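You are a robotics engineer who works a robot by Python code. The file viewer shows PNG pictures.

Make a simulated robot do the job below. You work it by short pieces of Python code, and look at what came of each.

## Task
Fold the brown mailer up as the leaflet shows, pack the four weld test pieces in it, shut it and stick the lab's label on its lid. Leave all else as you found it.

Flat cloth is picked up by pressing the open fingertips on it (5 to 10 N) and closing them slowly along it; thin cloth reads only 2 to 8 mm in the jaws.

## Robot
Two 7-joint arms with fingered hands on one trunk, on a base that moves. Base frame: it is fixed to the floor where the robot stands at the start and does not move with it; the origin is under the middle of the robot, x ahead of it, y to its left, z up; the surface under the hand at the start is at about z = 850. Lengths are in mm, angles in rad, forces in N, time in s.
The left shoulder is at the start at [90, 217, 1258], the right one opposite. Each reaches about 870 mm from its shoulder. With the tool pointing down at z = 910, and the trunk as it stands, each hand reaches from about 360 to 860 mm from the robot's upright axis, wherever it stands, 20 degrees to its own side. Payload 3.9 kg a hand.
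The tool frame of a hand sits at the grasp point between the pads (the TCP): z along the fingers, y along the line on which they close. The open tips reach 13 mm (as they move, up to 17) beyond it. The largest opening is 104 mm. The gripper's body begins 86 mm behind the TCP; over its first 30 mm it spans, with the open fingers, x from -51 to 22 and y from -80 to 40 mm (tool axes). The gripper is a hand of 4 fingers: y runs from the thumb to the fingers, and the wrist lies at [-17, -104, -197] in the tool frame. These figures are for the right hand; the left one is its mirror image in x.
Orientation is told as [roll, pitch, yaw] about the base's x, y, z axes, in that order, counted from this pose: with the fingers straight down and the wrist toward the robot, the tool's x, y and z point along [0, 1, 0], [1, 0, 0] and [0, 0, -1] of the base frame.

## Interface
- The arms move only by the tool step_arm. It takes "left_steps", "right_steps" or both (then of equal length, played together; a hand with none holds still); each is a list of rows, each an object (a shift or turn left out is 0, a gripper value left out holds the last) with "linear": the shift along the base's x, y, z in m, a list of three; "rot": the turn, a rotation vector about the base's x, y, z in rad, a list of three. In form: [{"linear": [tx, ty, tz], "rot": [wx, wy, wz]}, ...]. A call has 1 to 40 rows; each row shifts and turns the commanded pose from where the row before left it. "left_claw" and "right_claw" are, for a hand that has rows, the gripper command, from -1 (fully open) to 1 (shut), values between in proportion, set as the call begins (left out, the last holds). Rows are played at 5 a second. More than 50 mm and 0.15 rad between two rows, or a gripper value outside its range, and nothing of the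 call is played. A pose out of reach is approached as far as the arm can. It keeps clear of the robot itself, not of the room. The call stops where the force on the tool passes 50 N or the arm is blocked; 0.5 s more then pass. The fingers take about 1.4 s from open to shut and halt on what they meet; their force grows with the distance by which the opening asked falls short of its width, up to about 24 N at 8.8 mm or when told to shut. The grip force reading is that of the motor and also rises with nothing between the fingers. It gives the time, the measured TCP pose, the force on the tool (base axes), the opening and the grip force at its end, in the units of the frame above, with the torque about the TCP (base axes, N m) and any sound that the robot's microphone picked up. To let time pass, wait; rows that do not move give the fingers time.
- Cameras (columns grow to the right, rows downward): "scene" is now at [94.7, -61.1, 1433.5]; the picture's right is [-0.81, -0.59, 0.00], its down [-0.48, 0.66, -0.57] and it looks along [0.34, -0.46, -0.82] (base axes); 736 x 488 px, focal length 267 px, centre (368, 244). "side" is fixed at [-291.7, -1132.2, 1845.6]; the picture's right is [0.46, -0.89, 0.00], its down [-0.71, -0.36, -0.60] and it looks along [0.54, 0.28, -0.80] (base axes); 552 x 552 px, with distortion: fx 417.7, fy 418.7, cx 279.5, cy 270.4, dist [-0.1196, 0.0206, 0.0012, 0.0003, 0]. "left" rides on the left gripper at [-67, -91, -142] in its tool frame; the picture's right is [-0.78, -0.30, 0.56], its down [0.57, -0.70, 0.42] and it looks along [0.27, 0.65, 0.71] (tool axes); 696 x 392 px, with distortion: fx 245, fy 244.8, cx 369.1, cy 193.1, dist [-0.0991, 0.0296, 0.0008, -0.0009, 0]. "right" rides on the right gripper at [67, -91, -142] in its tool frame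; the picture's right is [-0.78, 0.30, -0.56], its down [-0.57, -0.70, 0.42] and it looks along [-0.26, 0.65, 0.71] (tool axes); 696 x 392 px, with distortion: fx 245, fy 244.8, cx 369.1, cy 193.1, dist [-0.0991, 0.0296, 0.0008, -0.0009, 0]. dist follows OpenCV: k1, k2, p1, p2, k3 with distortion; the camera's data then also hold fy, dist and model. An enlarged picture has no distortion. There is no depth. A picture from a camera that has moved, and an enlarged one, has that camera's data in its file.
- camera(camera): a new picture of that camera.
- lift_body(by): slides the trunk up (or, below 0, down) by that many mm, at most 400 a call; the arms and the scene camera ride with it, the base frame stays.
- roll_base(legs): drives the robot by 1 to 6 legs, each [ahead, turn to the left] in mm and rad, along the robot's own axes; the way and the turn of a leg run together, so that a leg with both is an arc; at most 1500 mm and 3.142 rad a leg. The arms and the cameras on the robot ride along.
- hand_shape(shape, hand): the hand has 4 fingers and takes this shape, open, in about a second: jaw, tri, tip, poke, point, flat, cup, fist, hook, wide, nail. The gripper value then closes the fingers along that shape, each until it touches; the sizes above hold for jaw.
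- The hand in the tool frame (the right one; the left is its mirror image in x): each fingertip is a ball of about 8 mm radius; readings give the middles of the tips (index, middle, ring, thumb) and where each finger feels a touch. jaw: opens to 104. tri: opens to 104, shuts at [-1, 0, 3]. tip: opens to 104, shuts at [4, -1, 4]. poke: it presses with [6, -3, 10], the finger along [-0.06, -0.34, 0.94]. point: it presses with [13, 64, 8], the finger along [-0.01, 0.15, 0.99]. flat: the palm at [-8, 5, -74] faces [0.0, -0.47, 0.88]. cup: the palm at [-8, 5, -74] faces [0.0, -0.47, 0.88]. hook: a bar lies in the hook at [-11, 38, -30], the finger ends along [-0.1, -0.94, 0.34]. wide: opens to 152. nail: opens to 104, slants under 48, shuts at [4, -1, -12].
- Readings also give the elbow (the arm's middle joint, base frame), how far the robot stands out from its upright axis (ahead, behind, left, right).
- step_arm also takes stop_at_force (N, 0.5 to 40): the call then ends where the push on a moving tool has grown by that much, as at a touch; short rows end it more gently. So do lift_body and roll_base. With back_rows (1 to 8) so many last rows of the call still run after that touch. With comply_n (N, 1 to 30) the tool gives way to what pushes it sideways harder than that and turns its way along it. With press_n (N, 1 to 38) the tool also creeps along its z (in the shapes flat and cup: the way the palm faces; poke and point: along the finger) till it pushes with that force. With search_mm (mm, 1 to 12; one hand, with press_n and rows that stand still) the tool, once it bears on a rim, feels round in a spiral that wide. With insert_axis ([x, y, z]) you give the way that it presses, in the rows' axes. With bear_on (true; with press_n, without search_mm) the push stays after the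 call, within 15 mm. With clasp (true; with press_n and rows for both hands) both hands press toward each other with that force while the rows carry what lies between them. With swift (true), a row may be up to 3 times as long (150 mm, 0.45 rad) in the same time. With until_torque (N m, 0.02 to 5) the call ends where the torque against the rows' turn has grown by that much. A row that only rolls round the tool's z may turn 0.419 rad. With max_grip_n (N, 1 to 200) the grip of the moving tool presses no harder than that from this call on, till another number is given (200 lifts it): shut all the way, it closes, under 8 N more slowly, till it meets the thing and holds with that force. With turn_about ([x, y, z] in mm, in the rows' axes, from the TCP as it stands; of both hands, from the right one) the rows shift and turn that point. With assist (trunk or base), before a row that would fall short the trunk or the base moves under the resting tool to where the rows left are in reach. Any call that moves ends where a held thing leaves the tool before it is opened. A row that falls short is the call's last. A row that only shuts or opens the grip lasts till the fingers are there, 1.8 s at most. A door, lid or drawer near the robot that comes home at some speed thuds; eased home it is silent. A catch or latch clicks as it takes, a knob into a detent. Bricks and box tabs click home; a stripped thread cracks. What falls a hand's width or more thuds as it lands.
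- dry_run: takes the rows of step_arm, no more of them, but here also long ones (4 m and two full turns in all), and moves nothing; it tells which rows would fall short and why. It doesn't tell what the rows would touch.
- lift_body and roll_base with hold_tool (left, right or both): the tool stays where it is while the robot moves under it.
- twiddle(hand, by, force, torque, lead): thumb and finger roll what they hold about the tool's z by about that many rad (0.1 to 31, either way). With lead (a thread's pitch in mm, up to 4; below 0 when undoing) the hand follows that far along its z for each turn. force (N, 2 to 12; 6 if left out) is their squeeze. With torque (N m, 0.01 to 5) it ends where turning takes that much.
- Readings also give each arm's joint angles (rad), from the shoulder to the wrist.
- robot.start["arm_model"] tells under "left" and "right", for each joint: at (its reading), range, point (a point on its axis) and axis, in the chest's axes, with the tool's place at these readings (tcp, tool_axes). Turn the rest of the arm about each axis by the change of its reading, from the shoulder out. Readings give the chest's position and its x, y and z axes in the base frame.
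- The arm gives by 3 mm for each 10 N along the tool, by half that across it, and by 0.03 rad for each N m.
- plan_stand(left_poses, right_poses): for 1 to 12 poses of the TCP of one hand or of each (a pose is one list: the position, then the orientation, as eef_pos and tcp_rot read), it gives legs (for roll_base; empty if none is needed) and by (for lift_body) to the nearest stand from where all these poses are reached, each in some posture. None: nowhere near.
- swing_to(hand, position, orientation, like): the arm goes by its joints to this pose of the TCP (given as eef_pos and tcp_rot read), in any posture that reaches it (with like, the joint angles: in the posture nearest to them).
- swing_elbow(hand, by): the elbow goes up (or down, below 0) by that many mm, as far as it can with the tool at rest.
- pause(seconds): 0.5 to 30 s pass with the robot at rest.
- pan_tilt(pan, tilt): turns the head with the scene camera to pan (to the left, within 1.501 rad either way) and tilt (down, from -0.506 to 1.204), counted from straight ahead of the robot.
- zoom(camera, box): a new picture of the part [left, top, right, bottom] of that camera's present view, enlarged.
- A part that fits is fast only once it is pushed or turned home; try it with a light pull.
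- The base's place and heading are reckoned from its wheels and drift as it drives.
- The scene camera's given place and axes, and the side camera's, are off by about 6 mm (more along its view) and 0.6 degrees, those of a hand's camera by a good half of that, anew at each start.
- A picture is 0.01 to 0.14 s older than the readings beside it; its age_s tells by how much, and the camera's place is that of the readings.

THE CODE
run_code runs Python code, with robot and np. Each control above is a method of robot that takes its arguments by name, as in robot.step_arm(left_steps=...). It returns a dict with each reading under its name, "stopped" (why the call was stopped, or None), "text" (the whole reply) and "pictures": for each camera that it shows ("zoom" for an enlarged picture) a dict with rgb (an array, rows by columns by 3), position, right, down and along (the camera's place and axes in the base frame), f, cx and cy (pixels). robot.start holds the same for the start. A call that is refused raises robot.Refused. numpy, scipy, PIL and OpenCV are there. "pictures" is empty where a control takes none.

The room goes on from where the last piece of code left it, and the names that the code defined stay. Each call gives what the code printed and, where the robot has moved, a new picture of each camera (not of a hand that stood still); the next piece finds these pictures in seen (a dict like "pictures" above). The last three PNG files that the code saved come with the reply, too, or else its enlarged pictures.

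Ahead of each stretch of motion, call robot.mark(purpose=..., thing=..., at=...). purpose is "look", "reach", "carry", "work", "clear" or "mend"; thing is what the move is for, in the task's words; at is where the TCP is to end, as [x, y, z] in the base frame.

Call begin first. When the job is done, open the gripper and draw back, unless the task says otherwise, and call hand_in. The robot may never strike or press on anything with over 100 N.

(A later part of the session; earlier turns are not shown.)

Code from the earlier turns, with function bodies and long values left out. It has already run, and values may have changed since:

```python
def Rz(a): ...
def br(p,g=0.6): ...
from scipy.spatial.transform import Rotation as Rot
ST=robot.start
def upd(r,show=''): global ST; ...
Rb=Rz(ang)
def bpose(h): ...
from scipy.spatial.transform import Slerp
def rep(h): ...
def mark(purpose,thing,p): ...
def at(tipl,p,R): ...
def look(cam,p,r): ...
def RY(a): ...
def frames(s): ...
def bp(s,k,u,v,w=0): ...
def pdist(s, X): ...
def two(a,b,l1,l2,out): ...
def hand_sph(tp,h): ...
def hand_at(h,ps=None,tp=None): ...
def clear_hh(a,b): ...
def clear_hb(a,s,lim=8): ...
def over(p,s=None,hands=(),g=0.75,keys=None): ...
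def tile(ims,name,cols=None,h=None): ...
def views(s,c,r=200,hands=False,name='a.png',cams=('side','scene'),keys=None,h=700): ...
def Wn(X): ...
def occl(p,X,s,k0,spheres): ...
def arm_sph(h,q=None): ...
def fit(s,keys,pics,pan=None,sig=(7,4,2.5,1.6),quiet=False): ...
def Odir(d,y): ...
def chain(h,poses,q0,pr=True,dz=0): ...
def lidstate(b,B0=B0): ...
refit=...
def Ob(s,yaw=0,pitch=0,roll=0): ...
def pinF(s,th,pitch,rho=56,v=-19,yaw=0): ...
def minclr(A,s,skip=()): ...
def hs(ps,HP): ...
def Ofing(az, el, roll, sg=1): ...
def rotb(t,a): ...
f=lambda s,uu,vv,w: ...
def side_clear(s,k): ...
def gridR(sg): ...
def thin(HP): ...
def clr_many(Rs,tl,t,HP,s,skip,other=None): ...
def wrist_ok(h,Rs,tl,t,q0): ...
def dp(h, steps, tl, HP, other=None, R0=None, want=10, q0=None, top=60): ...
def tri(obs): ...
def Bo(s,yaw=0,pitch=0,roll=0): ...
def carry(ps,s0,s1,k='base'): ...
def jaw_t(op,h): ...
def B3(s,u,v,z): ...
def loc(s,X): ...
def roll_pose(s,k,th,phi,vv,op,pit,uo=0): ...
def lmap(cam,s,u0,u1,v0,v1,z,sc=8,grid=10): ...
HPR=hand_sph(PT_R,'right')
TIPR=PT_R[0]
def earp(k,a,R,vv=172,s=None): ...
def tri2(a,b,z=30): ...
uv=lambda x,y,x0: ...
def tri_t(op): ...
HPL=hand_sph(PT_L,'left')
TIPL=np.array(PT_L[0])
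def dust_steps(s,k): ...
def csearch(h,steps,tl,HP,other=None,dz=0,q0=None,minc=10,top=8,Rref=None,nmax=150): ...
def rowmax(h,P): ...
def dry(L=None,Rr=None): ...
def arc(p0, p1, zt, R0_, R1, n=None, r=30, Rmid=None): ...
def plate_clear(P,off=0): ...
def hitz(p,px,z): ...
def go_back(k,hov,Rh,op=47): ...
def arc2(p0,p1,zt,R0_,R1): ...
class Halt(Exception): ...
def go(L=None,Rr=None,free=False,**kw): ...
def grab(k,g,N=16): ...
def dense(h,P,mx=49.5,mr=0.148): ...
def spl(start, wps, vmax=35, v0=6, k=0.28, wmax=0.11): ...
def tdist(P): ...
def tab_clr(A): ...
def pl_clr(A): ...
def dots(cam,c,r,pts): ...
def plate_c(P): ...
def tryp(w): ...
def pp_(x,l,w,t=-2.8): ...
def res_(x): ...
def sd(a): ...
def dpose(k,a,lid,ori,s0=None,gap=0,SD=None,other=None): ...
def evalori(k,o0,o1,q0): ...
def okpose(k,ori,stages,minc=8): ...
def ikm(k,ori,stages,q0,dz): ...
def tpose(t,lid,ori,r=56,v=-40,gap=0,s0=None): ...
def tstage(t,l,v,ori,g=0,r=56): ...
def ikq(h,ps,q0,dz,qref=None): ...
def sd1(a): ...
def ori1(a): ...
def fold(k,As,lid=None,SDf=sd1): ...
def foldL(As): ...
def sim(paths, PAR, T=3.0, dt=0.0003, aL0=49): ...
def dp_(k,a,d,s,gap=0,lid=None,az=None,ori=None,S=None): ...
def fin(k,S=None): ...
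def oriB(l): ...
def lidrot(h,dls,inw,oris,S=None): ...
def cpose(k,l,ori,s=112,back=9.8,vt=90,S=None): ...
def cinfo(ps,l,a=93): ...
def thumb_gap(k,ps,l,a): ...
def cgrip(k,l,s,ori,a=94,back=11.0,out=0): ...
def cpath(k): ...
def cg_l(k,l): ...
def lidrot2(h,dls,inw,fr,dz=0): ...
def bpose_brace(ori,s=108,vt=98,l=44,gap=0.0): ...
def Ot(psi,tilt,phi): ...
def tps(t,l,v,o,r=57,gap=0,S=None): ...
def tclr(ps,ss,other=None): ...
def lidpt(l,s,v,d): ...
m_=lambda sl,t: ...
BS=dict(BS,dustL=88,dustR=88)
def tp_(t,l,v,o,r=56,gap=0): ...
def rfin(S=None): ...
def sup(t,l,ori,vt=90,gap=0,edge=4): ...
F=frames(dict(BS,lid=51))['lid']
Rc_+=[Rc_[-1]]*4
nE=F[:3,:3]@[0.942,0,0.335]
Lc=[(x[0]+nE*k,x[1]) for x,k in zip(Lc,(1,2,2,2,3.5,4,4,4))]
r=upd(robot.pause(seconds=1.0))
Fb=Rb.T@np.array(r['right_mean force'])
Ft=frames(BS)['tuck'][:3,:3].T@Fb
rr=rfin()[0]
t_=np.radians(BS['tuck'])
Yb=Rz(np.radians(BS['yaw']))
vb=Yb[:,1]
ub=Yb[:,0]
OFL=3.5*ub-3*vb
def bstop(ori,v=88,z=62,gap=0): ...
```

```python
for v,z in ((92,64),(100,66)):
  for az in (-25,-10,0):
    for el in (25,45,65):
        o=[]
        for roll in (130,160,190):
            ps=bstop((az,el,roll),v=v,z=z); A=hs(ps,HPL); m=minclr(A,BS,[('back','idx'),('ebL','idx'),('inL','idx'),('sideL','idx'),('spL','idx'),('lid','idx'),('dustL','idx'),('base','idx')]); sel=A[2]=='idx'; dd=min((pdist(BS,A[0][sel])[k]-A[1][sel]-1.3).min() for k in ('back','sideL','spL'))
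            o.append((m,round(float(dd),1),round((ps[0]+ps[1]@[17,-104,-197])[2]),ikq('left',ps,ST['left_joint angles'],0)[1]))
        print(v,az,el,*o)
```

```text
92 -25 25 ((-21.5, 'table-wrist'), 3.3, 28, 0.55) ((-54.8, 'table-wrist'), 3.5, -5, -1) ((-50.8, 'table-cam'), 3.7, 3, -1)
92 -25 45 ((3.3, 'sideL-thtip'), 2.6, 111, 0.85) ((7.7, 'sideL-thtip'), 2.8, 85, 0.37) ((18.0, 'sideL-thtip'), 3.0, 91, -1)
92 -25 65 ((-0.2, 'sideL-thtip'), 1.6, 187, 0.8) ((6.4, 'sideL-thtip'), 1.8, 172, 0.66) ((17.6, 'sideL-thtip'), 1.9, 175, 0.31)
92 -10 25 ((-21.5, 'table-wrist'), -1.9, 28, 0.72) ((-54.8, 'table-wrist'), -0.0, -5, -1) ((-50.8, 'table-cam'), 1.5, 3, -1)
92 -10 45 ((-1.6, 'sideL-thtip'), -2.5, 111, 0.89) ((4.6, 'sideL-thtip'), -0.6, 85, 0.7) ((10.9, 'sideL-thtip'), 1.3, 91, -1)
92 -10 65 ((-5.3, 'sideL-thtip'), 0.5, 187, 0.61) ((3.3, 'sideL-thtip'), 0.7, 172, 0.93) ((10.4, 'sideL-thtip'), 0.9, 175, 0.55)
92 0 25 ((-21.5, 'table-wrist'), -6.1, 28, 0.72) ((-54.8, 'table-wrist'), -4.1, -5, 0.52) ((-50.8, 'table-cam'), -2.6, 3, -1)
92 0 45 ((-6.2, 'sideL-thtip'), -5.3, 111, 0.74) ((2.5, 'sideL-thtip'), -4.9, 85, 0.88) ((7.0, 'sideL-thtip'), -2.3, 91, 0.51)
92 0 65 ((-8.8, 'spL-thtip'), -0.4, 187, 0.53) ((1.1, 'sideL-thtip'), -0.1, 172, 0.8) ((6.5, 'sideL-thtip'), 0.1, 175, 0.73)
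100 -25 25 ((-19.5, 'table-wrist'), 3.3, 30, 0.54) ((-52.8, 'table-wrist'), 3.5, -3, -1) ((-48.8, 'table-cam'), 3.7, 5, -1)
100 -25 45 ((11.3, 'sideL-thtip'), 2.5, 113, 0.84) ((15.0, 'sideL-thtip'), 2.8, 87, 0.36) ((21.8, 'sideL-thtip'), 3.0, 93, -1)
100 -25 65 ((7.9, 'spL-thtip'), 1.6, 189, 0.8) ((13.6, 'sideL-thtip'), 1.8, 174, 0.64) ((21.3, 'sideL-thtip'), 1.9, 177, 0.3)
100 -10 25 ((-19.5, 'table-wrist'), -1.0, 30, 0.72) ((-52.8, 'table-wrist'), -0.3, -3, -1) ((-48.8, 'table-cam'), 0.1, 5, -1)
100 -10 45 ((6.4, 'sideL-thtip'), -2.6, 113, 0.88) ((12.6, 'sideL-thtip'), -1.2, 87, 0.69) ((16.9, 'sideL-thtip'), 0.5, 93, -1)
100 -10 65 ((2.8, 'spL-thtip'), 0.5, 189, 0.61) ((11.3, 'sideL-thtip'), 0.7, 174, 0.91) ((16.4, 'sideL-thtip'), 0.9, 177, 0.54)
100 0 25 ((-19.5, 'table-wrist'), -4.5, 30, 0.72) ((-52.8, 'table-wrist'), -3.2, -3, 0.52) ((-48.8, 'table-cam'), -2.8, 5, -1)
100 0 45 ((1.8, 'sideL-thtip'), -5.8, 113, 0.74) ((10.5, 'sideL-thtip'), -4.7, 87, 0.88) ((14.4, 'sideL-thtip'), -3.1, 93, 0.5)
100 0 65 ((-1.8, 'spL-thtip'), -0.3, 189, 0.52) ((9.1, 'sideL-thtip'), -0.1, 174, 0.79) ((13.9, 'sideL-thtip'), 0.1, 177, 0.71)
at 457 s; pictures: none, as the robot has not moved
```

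```python
oB=(-18,62,168); BSP=bstop(oB,v=97,z=64,gap=-1); pL,RL=bpose('left'); slL=Slerp([0,1],Rot.from_matrix([RL,BSP[1]]))
print(loc(BS,pL+RL@TIPL))
wL=[at(TIPL,B3(BS,-5,136,128)+OFL,m_(slL,0.35)),at(TIPL,B3(BS,75,130,104)+OFL,m_(slL,0.8)),at(TIPL,B3(BS,96,104,74)+OFL,BSP[1]),(BSP[0]+OFL,BSP[1])]
L10=spl((pL,RL),wL,vmax=32,v0=6,k=0.35,wmax=0.12)
AR=hand_at('right')
for x in L10: A=hs((x[0]-OFL,x[1]),HPL); print(x[0].round(),minclr(A,BS),clear_hh(A,AR)[0],(x[0]+x[1]@[17,-104,-197]).round())
if dry(L10,None):
    mark('reach','back wall of the mailer (to steady it)',L10[-1][0])
    r=go(L10,None); print(r.get('left_touch'),r.get('right_touch'))
    refit(['u','v','yaw','lid','tuck'],c=[0,-5,110],r=200,h=800,hands=True); print(rfin())
```

```text
[-72.84389439 125.37530253 133.10938837]
[-142.   93.   92.] (16.4, 'tuck-idxtip') 68.6 [-229.  299.   91.]
[-134.   97.   91.] (13.7, 'dustL-idxtip') 71.9 [-217.  305.   93.]
[-123.  103.   90.] (12.3, 'dustL-idxtip') 77.1 [-200.  313.   96.]
[-109.  112.   88.] (14.1, 'dustL-idxtip') 85.0 [-176.  324.  100.]
[-88. 122.  86.] (15.8, 'lid-idxtip') 96.7 [-143.  337.  106.]
[-64. 132.  83.] (16.7, 'lid-idxtip') 109.8 [-107.  349.  115.]
[-41. 140.  80.] (18.2, 'lid-idxtip') 123.6 [-72. 357. 124.]
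[-17. 149.  77.] (20.8, 'lid-idxtip') 138.7 [-37. 364. 134.]
[  6. 156.  74.] (22.9, 'lid-idxtip') 153.7 [ -3. 368. 144.]
[ 29. 161.  70.] (22.8, 'lid-idxtip') 167.5 [ 28. 368. 154.]
[ 50. 162.  65.] (13.6, 'sideL-idxtip') 179.3 [ 57. 363. 163.]
[ 71. 157.  57.] (7.7, 'sideL-idxtip') 190.0 [ 83. 351. 167.]
[ 82. 150.  49.] (12.7, 'sideL-idxtip') 194.7 [ 97. 339. 168.]
[ 84. 145.  43.] (12.1, 'back-idxtip') 194.2 [101. 330. 168.]
[ 79. 140.  38.] (6.0, 'back-idxtip') 189.2 [ 96. 325. 163.]
[ 73. 136.  34.] (-1.0, 'back-idxtip') 183.4 [ 90. 321. 158.]
['every row is in reach']
  > right_touch: [[12.6, 62.0, 6.4], -, -, -]
left t=461 pos [ 73.2 137.5  36.6] ypr [-83.5 -27.4  -6.3] F [ 0.9 -0.   1.1] T [ 0.    0.   -0.03] open 96.0 grip 0.1 q [ 0.39  0.57 -0.3   1.2   1.8  -1.38 -1.48]
None [[12.6, 62.0, 6.4], None, None, None]
{'u': -0.3, 'v': -29.8, 'yaw': 11.1, 'lid': 61.8, 'tuck': 44.6} n 1050 med 0.6
[45.3 49.3 -3. ]
at 461 s; pictures: scene, right, left, side, a.png
```

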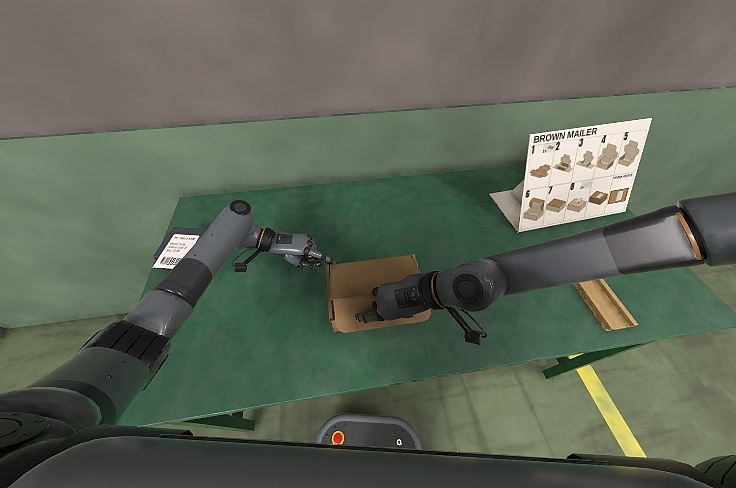

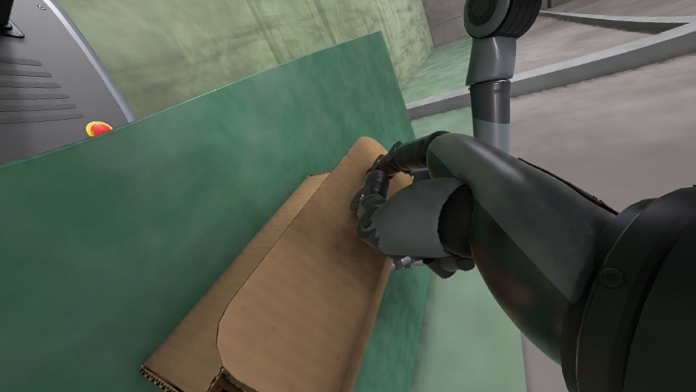

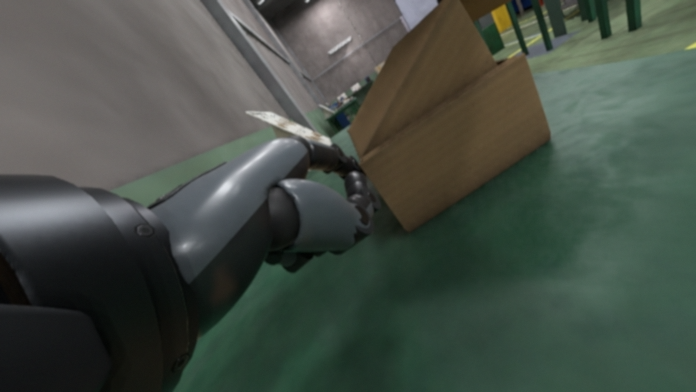

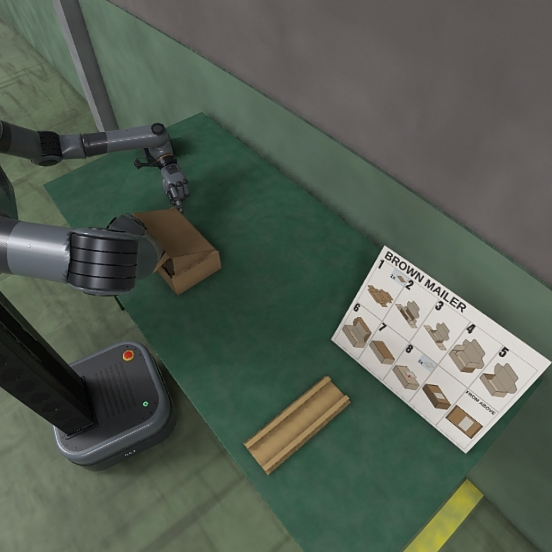

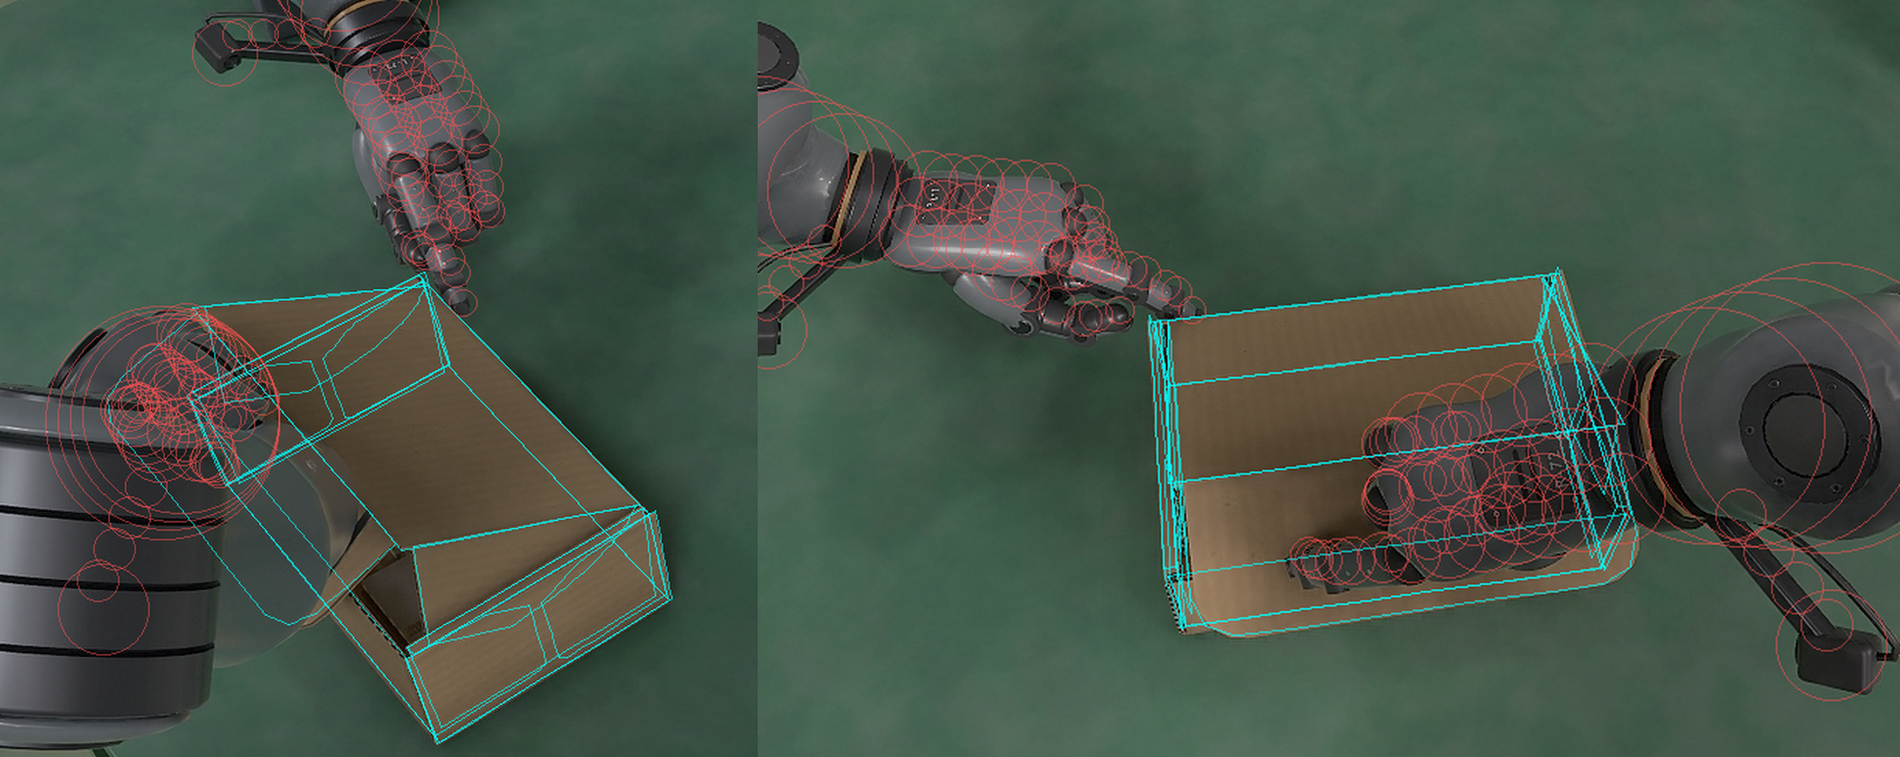

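```python
pR,RR_=bpose('right'); xr=pR+RR_@TIPR; r0,v0,_=rfin(); t0_,l0_=BS['tuck'],BS['lid']
def tip_id(t,l,r_,v): return bp(dict(BS,lid=l,tuck=t),'tuck',304+r_,v,-9.3)
x0=tip_id(t0_,l0_,r0,v0)
seq=[(50,61,(95,5,30)),(57,60,(94,5,31)),(65,59,(93,5,33)),(74,57.5,(91,5,36)),(83,56,(88,5,39)),(91,55,(86,5,42)),(97,54.5,(84,5,44))]
Rd=[at(TIPR,xr+tip_id(t,l,r0,v0)-x0,Ot(*o)) for t,l,o in seq]
for (t,l,o),y in zip(seq,Rd):
    S=dict(BS,lid=l,tuck=t); ps=at(TIPR,tip_id(t,l,r0-4,v0),Ot(*o)); print(loc(BS,y[0]+y[1]@TIPR).round(),tclr(ps,S))
print(loc(BS,xr).round())
if dry(None,Rd):
    mark('work','tuck flap of the mailer',Rd[-1][0])
    r=go(None,Rd); rep('left'); print(r.get('left_touch'),r.get('right_touch'),r.get('heard'))
    refit(['u','v','yaw','lid','tuck'],s=dict(BS,lid=57,tuck=88),c=[-25,-25,110],r=200,h=800,hands=False); print(rfin())
    br(look('left',B3(BS,-65,105,115),75),0.5).save('b.png')
```

```text
[-98.  49. 133.] (20.0, 'tuck-th')
[-96.  49. 131.] (19.9, 'tuck-th')
[-93.  49. 128.] (19.7, 'tuck-th')
[-88.  49. 126.] (19.7, 'tuck-th')
[-83.  49. 124.] (20.2, 'tuck-th')
[-77.  49. 122.] (20.7, 'tuck-th')
[-73.  49. 120.] (18.1, 'tuck-ring')
[-100.   49.  135.]
['every row is in reach']
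  > left_touch: [[-18.7, 65.4, 1.9], -, -, -]
  > right_touch: [[10.8, 66.0, 4.4], -, -, -]
  > heard: click, click
right t=463 pos [-64.6 -57.2 122.3] ypr [100.7  -7.8 -43.6] F [-7.4 -0.7  2.5] T [0.15 0.09 0.48] open 0.0 grip 0.0 q [ 1.31  1.1  -2.18  2.12 -1.18 -0.49  1.52]
left t=463 pos [ 73.8 136.7  37. ] ypr [-82.6 -27.4  -6.7] F [ 3.8  0.1 -0.8] T [0.07 0.12 0.22] open 96.0 grip 0.0 q [ 0.39  0.58 -0.3   1.2   1.8  -1.37 -1.47]
[[-18.7, 65.4, 1.9], None, None, None] [[10.8, 66.0, 4.4], None, None, None] click, click
{'u': 4.4, 'v': -29.3, 'yaw': 10.5, 'lid': 62.8, 'tuck': 77.0} n 1194 med 0.5
[33.6 49.2 -5.8]
at 463 s; pictures: scene, right, side, a.png, b.png
```

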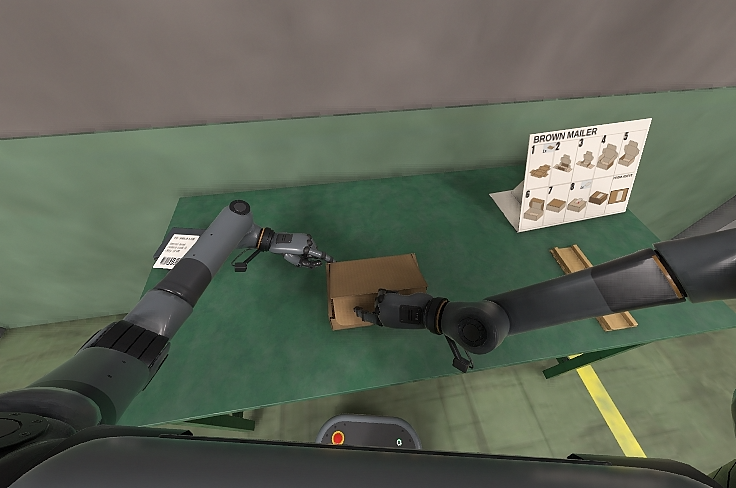

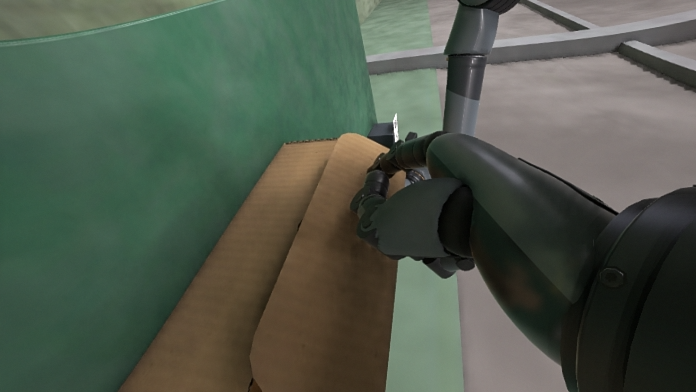

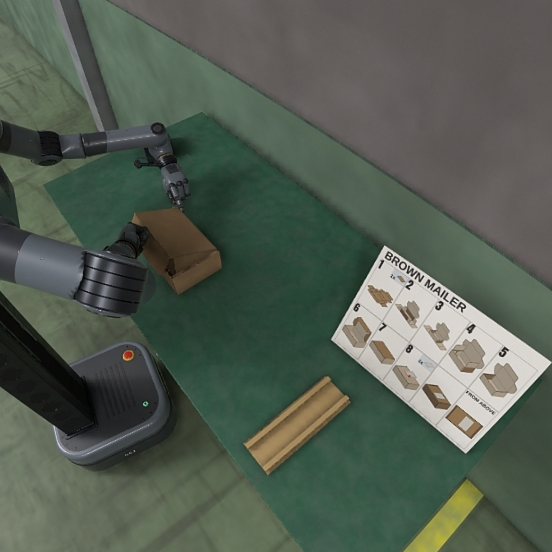

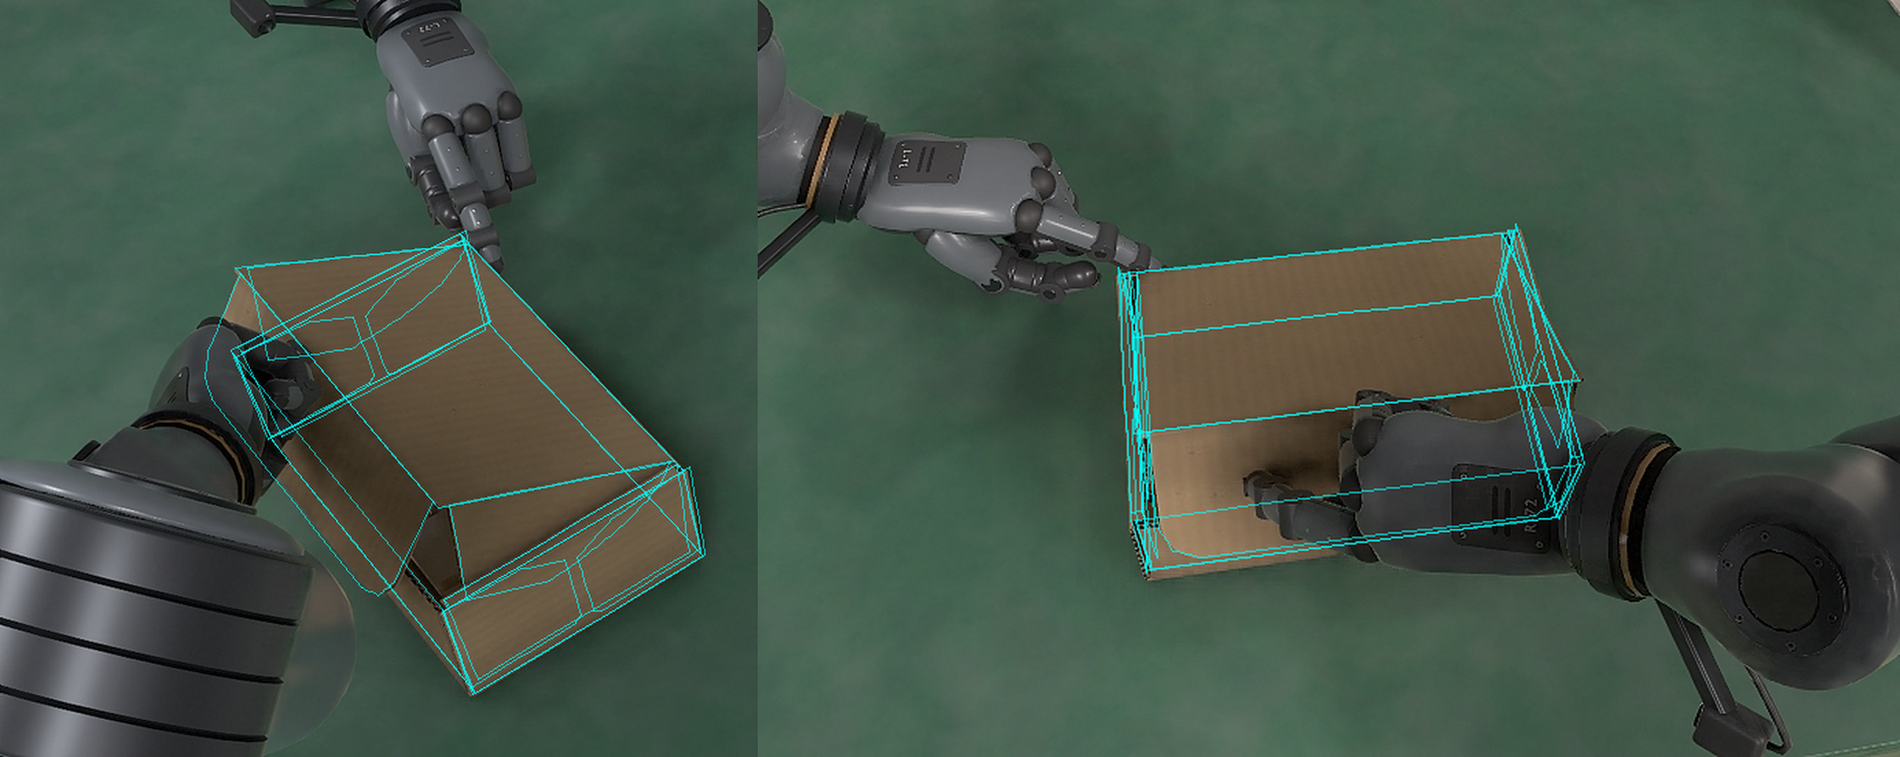

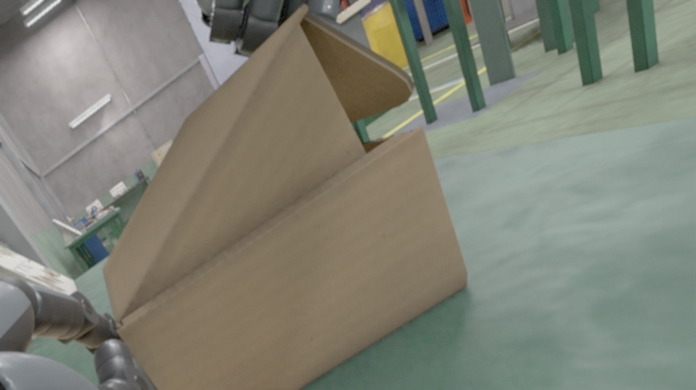

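```python
refit(['u','v','yaw','back','front','lid','tuck'],s=dict(BS,back=88,lid=66,u=2),c=[-5,-25,90],r=170,h=800,hands=False); print(rfin())
ims=[br(look('left',B3(BS,70,118,70),35),0.5),br(look('side',B3(BS,70,-118,60),45),0.5),br(look('side',B3(BS,-75,-118,75),55),0.5),br(look('scene',B3(BS,-75,112,70),45),0.5)]
tile(ims,'b.png',2,h=520)
```

```text
{'u': 1.1, 'v': -30.1, 'yaw': 10.8, 'back': 88.8, 'front': 89.6, 'lid': 65.7, 'tuck': 65.6} n 1166 med 0.5
[34.  49.9  0.7]
at 463 s; pictures: a.png, b.png
```

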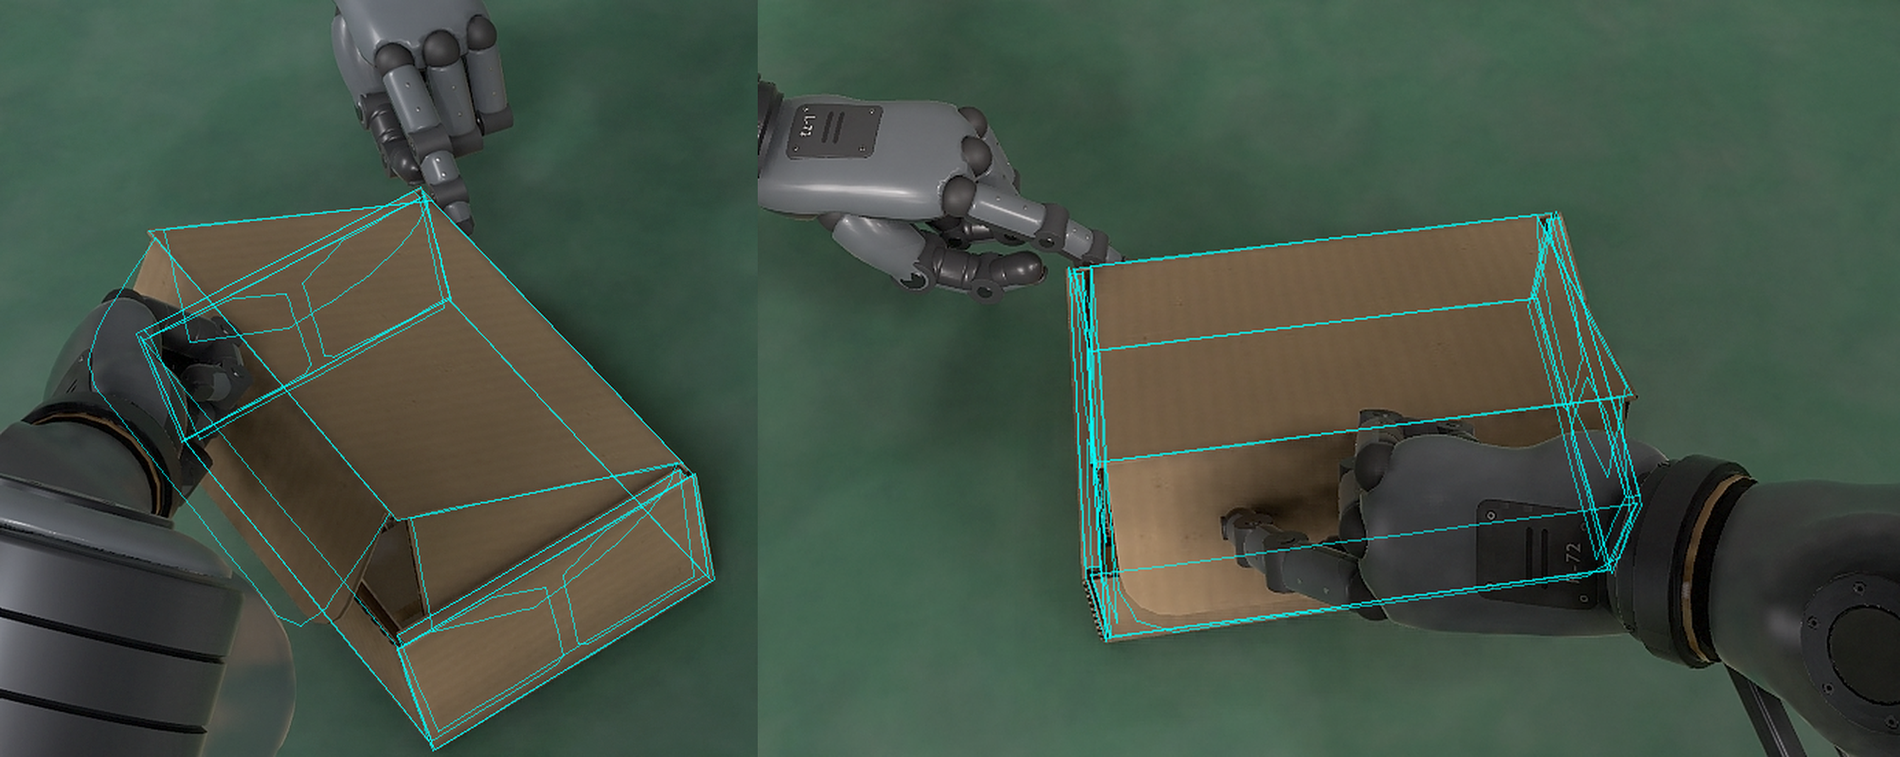

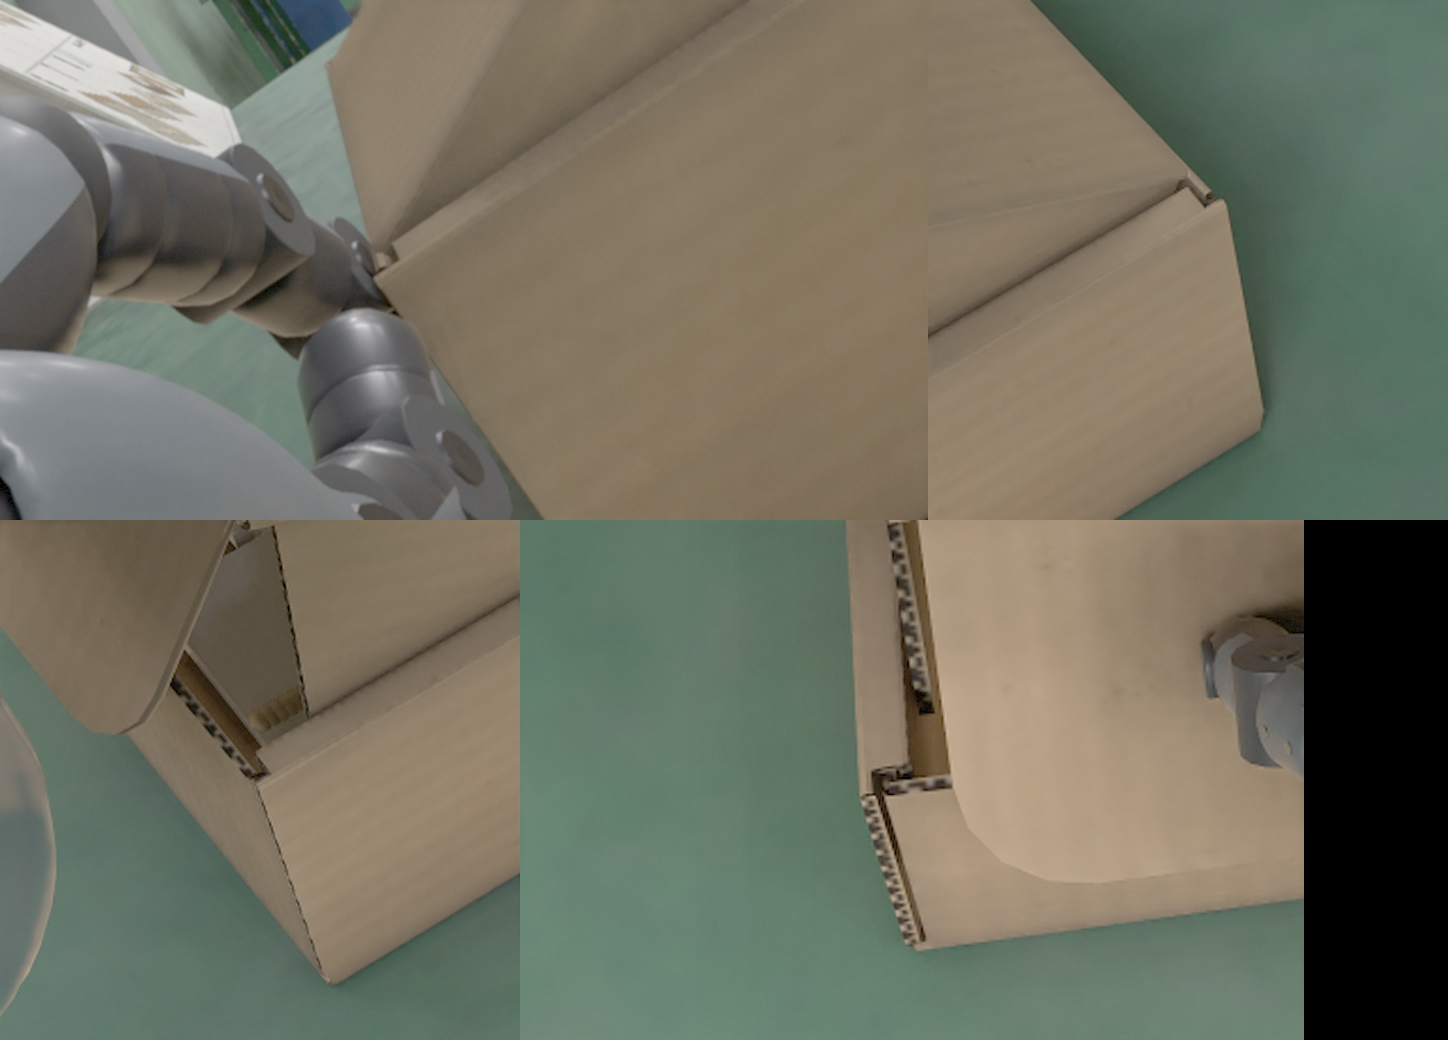

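```python
refit(['lid','tuck'],s=dict(BS,tuck=77,lid=65.5),c=[-35,-25,100],r=170,show=False); print(rfin())
Yb=Rz(np.radians(BS['yaw'])); vb=Yb[:,1]; ub=Yb[:,0]
pR,RR_=bpose('right'); xr=pR+RR_@TIPR; r0,v0,_=rfin(); t0_,l0_=BS['tuck'],BS['lid']; x0=tip_id(t0_,l0_,r0,v0)
seq=[(81,l0_-1.5,(84,7,45)),(85,l0_-3.3,(84,9,46)),(89,l0_-5.2,(84,11,47)),(93,l0_-7,(84,12,48)),(96,l0_-8,(84,12,48))]
Rd=[at(TIPR,xr+tip_id(t,l,r0,v0)-x0,Ot(*o)) for t,l,o in seq]
print(loc(BS,xr).round())
for (t,l,o),y in zip(seq,Rd):
    S=dict(BS,lid=l,tuck=t); ps=at(TIPR,tip_id(t,l,r0-2,v0),Ot(*o)); print(loc(BS,y[0]+y[1]@TIPR).round(),tclr(ps,S),loc(BS,bp(S,'tuck',376,0,0)).round())
if dry(None,Rd):
    mark('work','tuck flap of the mailer',Rd[-1][0])
    r=go(None,Rd); rep('left'); print(r.get('left_touch'),r.get('right_touch'),r.get('heard'))
    refit(['u','v','yaw','back','lid','tuck'],s=dict(BS,lid=l0_-5,tuck=92),c=[-25,-25,100],r=170,h=800,hands=False); print(rfin(),loc(BS,bp(BS,'tuck',376,0,0)).round(1))
    tile([br(look('left',B3(BS,-65,105,105),60),0.5),br(look('side',B3(BS,-75,-110,95),55),0.5)],'b.png',2,h=600)
```

```text
{'lid': 65.7, 'tuck': 65.7} n 1110 med 0.4
[34.  49.9  0.6]
[-79.  49. 121.]
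[-73.  49. 118.] (18.8, 'tuck-th') [-97.  -0.  89.]
[-70.  49. 121.] (16.8, 'tuck-th') [-93.  -0.  91.]
[-66.  49. 124.] (14.7, 'tuck-th') [-88.  -0.  94.]
[-63.  49. 127.] (13.8, 'tuck-th') [-83.  -0.  97.]
[-61.  49. 128.] (13.9, 'tuck-th') [-80.   0.  98.]
['every row is in reach']
  > left_touch: [[-18.3, 65.9, 3.1], -, -, -]
  > right_touch: [[9.3, 67.8, 4.4], -, -, -]
right t=464 pos [-40.9 -51.7 123.9] ypr [105.7 -12.4 -47.8] F [-7.8 -1.4  2.5] T [0.17 0.05 0.44] open 96.1 grip 0.1 q [ 1.31  1.09 -2.11  2.   -1.58 -0.47  1.91]
left t=464 pos [ 73.9 136.7  36.6] ypr [-82.3 -27.6  -6.8] F [6.3 0.9 1. ] T [-0.03  0.17  0.33] open 0.0 grip 0.1 q [ 0.39  0.58 -0.3   1.2   1.8  -1.37 -1.47]
[[-18.3, 65.9, 3.1], None, None, None] [[9.3, 67.8, 4.4], None, None, None] None
{'u': 0.2, 'v': -30.4, 'yaw': 11.0, 'back': 87.7, 'lid': 60.9, 'tuck': 91.9} n 1099 med 0.4
[32.8 50.2  2.7] [-83.4  -0.   94.5]
at 464 s; pictures: scene, right, left, side, a.png, b.png
```

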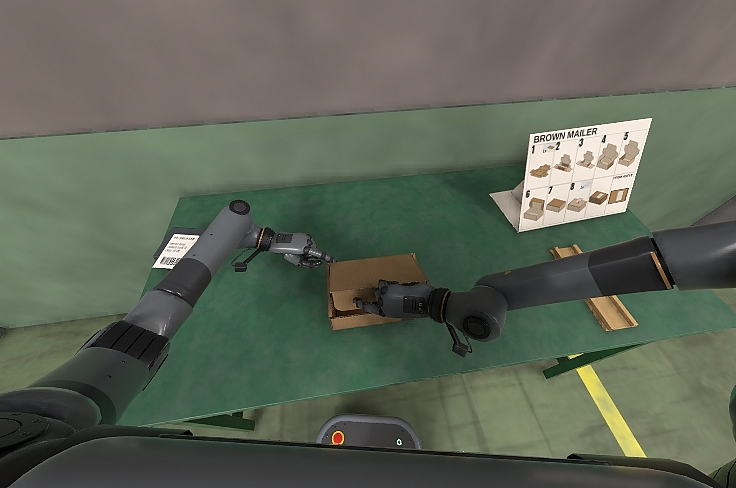

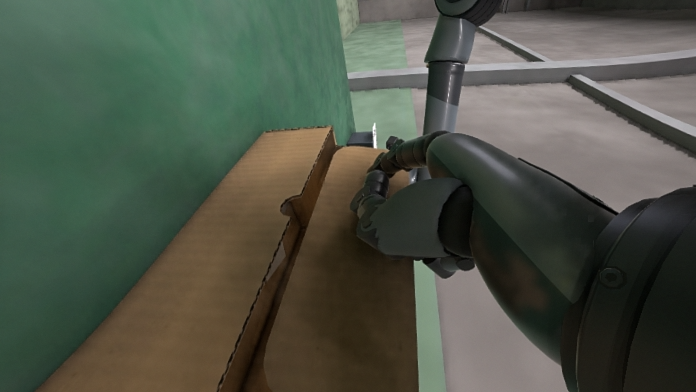

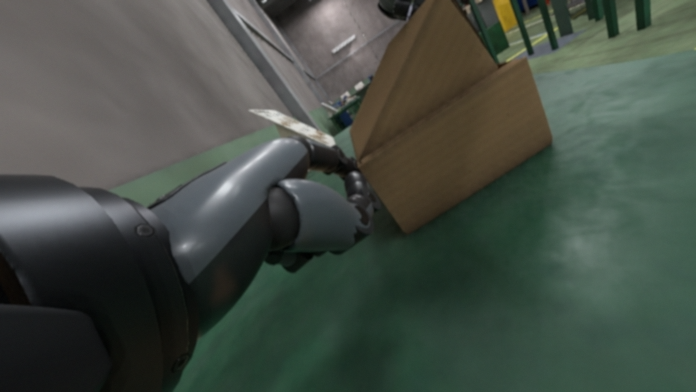

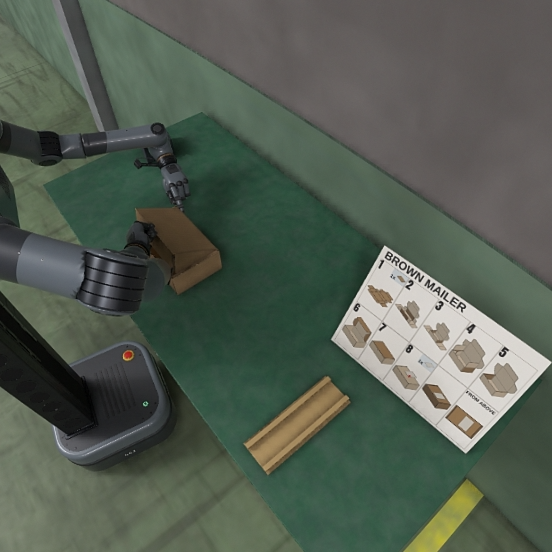

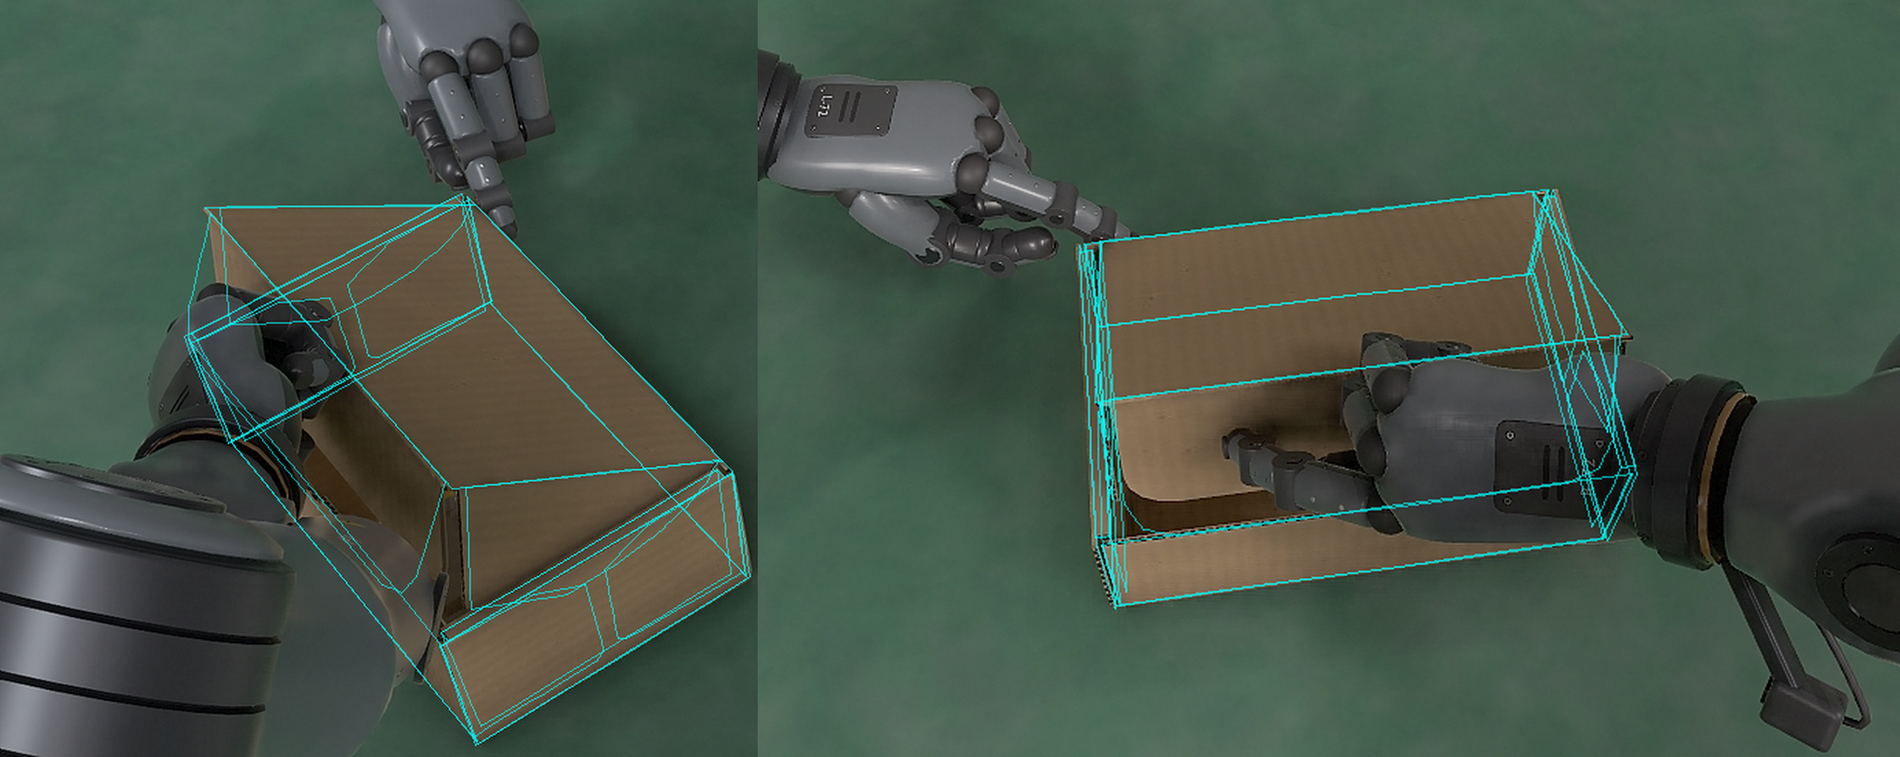

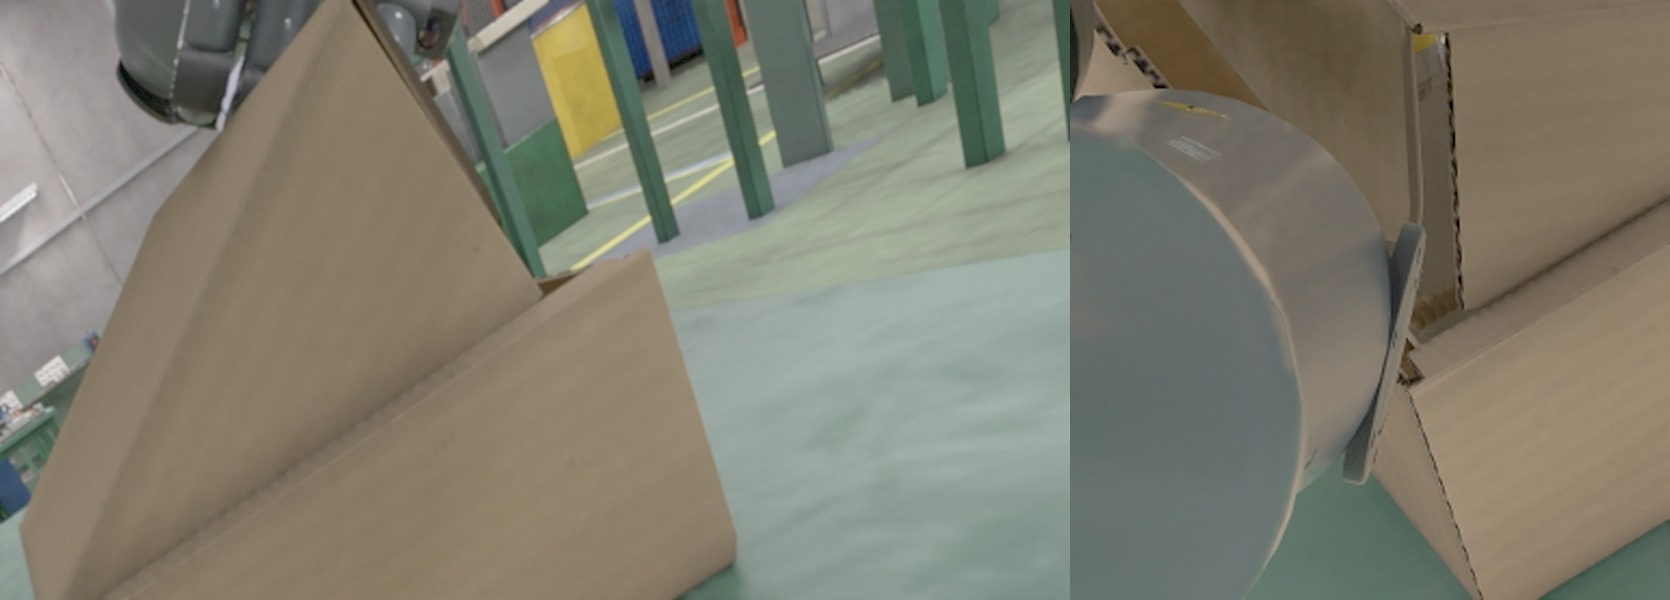

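```python
refit(['u','v','yaw','back','lid','tuck'],s=dict(BS,tuck=110),c=[-25,-25,100],r=170,h=800); print(rfin(),loc(BS,bp(BS,'tuck',376,0,0)).round(1))
Yb=Rz(np.radians(BS['yaw'])); vb=Yb[:,1]; ub=Yb[:,0]
pR,RR_=bpose('right'); xr=pR+RR_@TIPR; r0,v0,_=rfin(); t0_,l0_=BS['tuck'],BS['lid']; x0=tip_id(t0_,l0_,r0,v0)
seq=[(t0_-0.5,l0_+2,(84,12,48)),(t0_-2,l0_+5,(83,11,49)),(t0_-4,l0_+8.5,(81,9,51)),(t0_-6,l0_+12,(79,7,52)),(t0_-8,l0_+14.5,(78,6,53))]
Rd=[at(TIPR,xr+tip_id(t,l,r0,v0)-x0,Ot(*o)) for t,l,o in seq]
for (t,l,o),y in zip(seq,Rd):
    S=dict(BS,lid=l,tuck=t); ps=at(TIPR,tip_id(t,l,r0,v0),Ot(*o)); print(loc(BS,y[0]+y[1]@TIPR).round(),clear_hb(hs(ps,HPR),S,14),loc(BS,bp(S,'tuck',376,0,0)).round())
dry(None,Rd)
```

```text
{'u': 0.1, 'v': -30.4, 'yaw': 11.0, 'back': 87.7, 'lid': 60.8, 'tuck': 108.1} n 1108 med 0.4
[32.5 50.2 -6.5] [-64.5   0.   87.3]
[-60.  50. 122.] ['lid-mid 11', 'lid-ring 9', 'tuck-idx 8', 'tuck-idxtip -0', 'tuck-mid 11', 'tuck-ring 9'] [-65.   0.  82.]
[-63.  50. 115.] ['lid-mid 12', 'lid-ring 9', 'tuck-idx 8', 'tuck-idxtip -0', 'tuck-mid 12', 'tuck-ring 9'] [-67.   0.  75.]
[-66.  50. 106.] ['lid-ring 11', 'tuck-idx 8', 'tuck-idxtip -0', 'tuck-ring 11'] [-69.  -0.  67.]
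[-69.  50.  97.] ['front-idxtip 9', 'lid-ring 12', 'tuck-idx 8', 'tuck-idxtip 0', 'tuck-ring 12'] [-71.  -0.  58.]
[-70.  50.  91.] ['front-idx 9', 'front-idxtip 3', 'lid-ring 13', 'tuck-idx 8', 'tuck-idxtip -0', 'tuck-ring 13'] [-72.   0.  51.]
['every row is in reach']
at 464 s; pictures: scene, side, a.png
```

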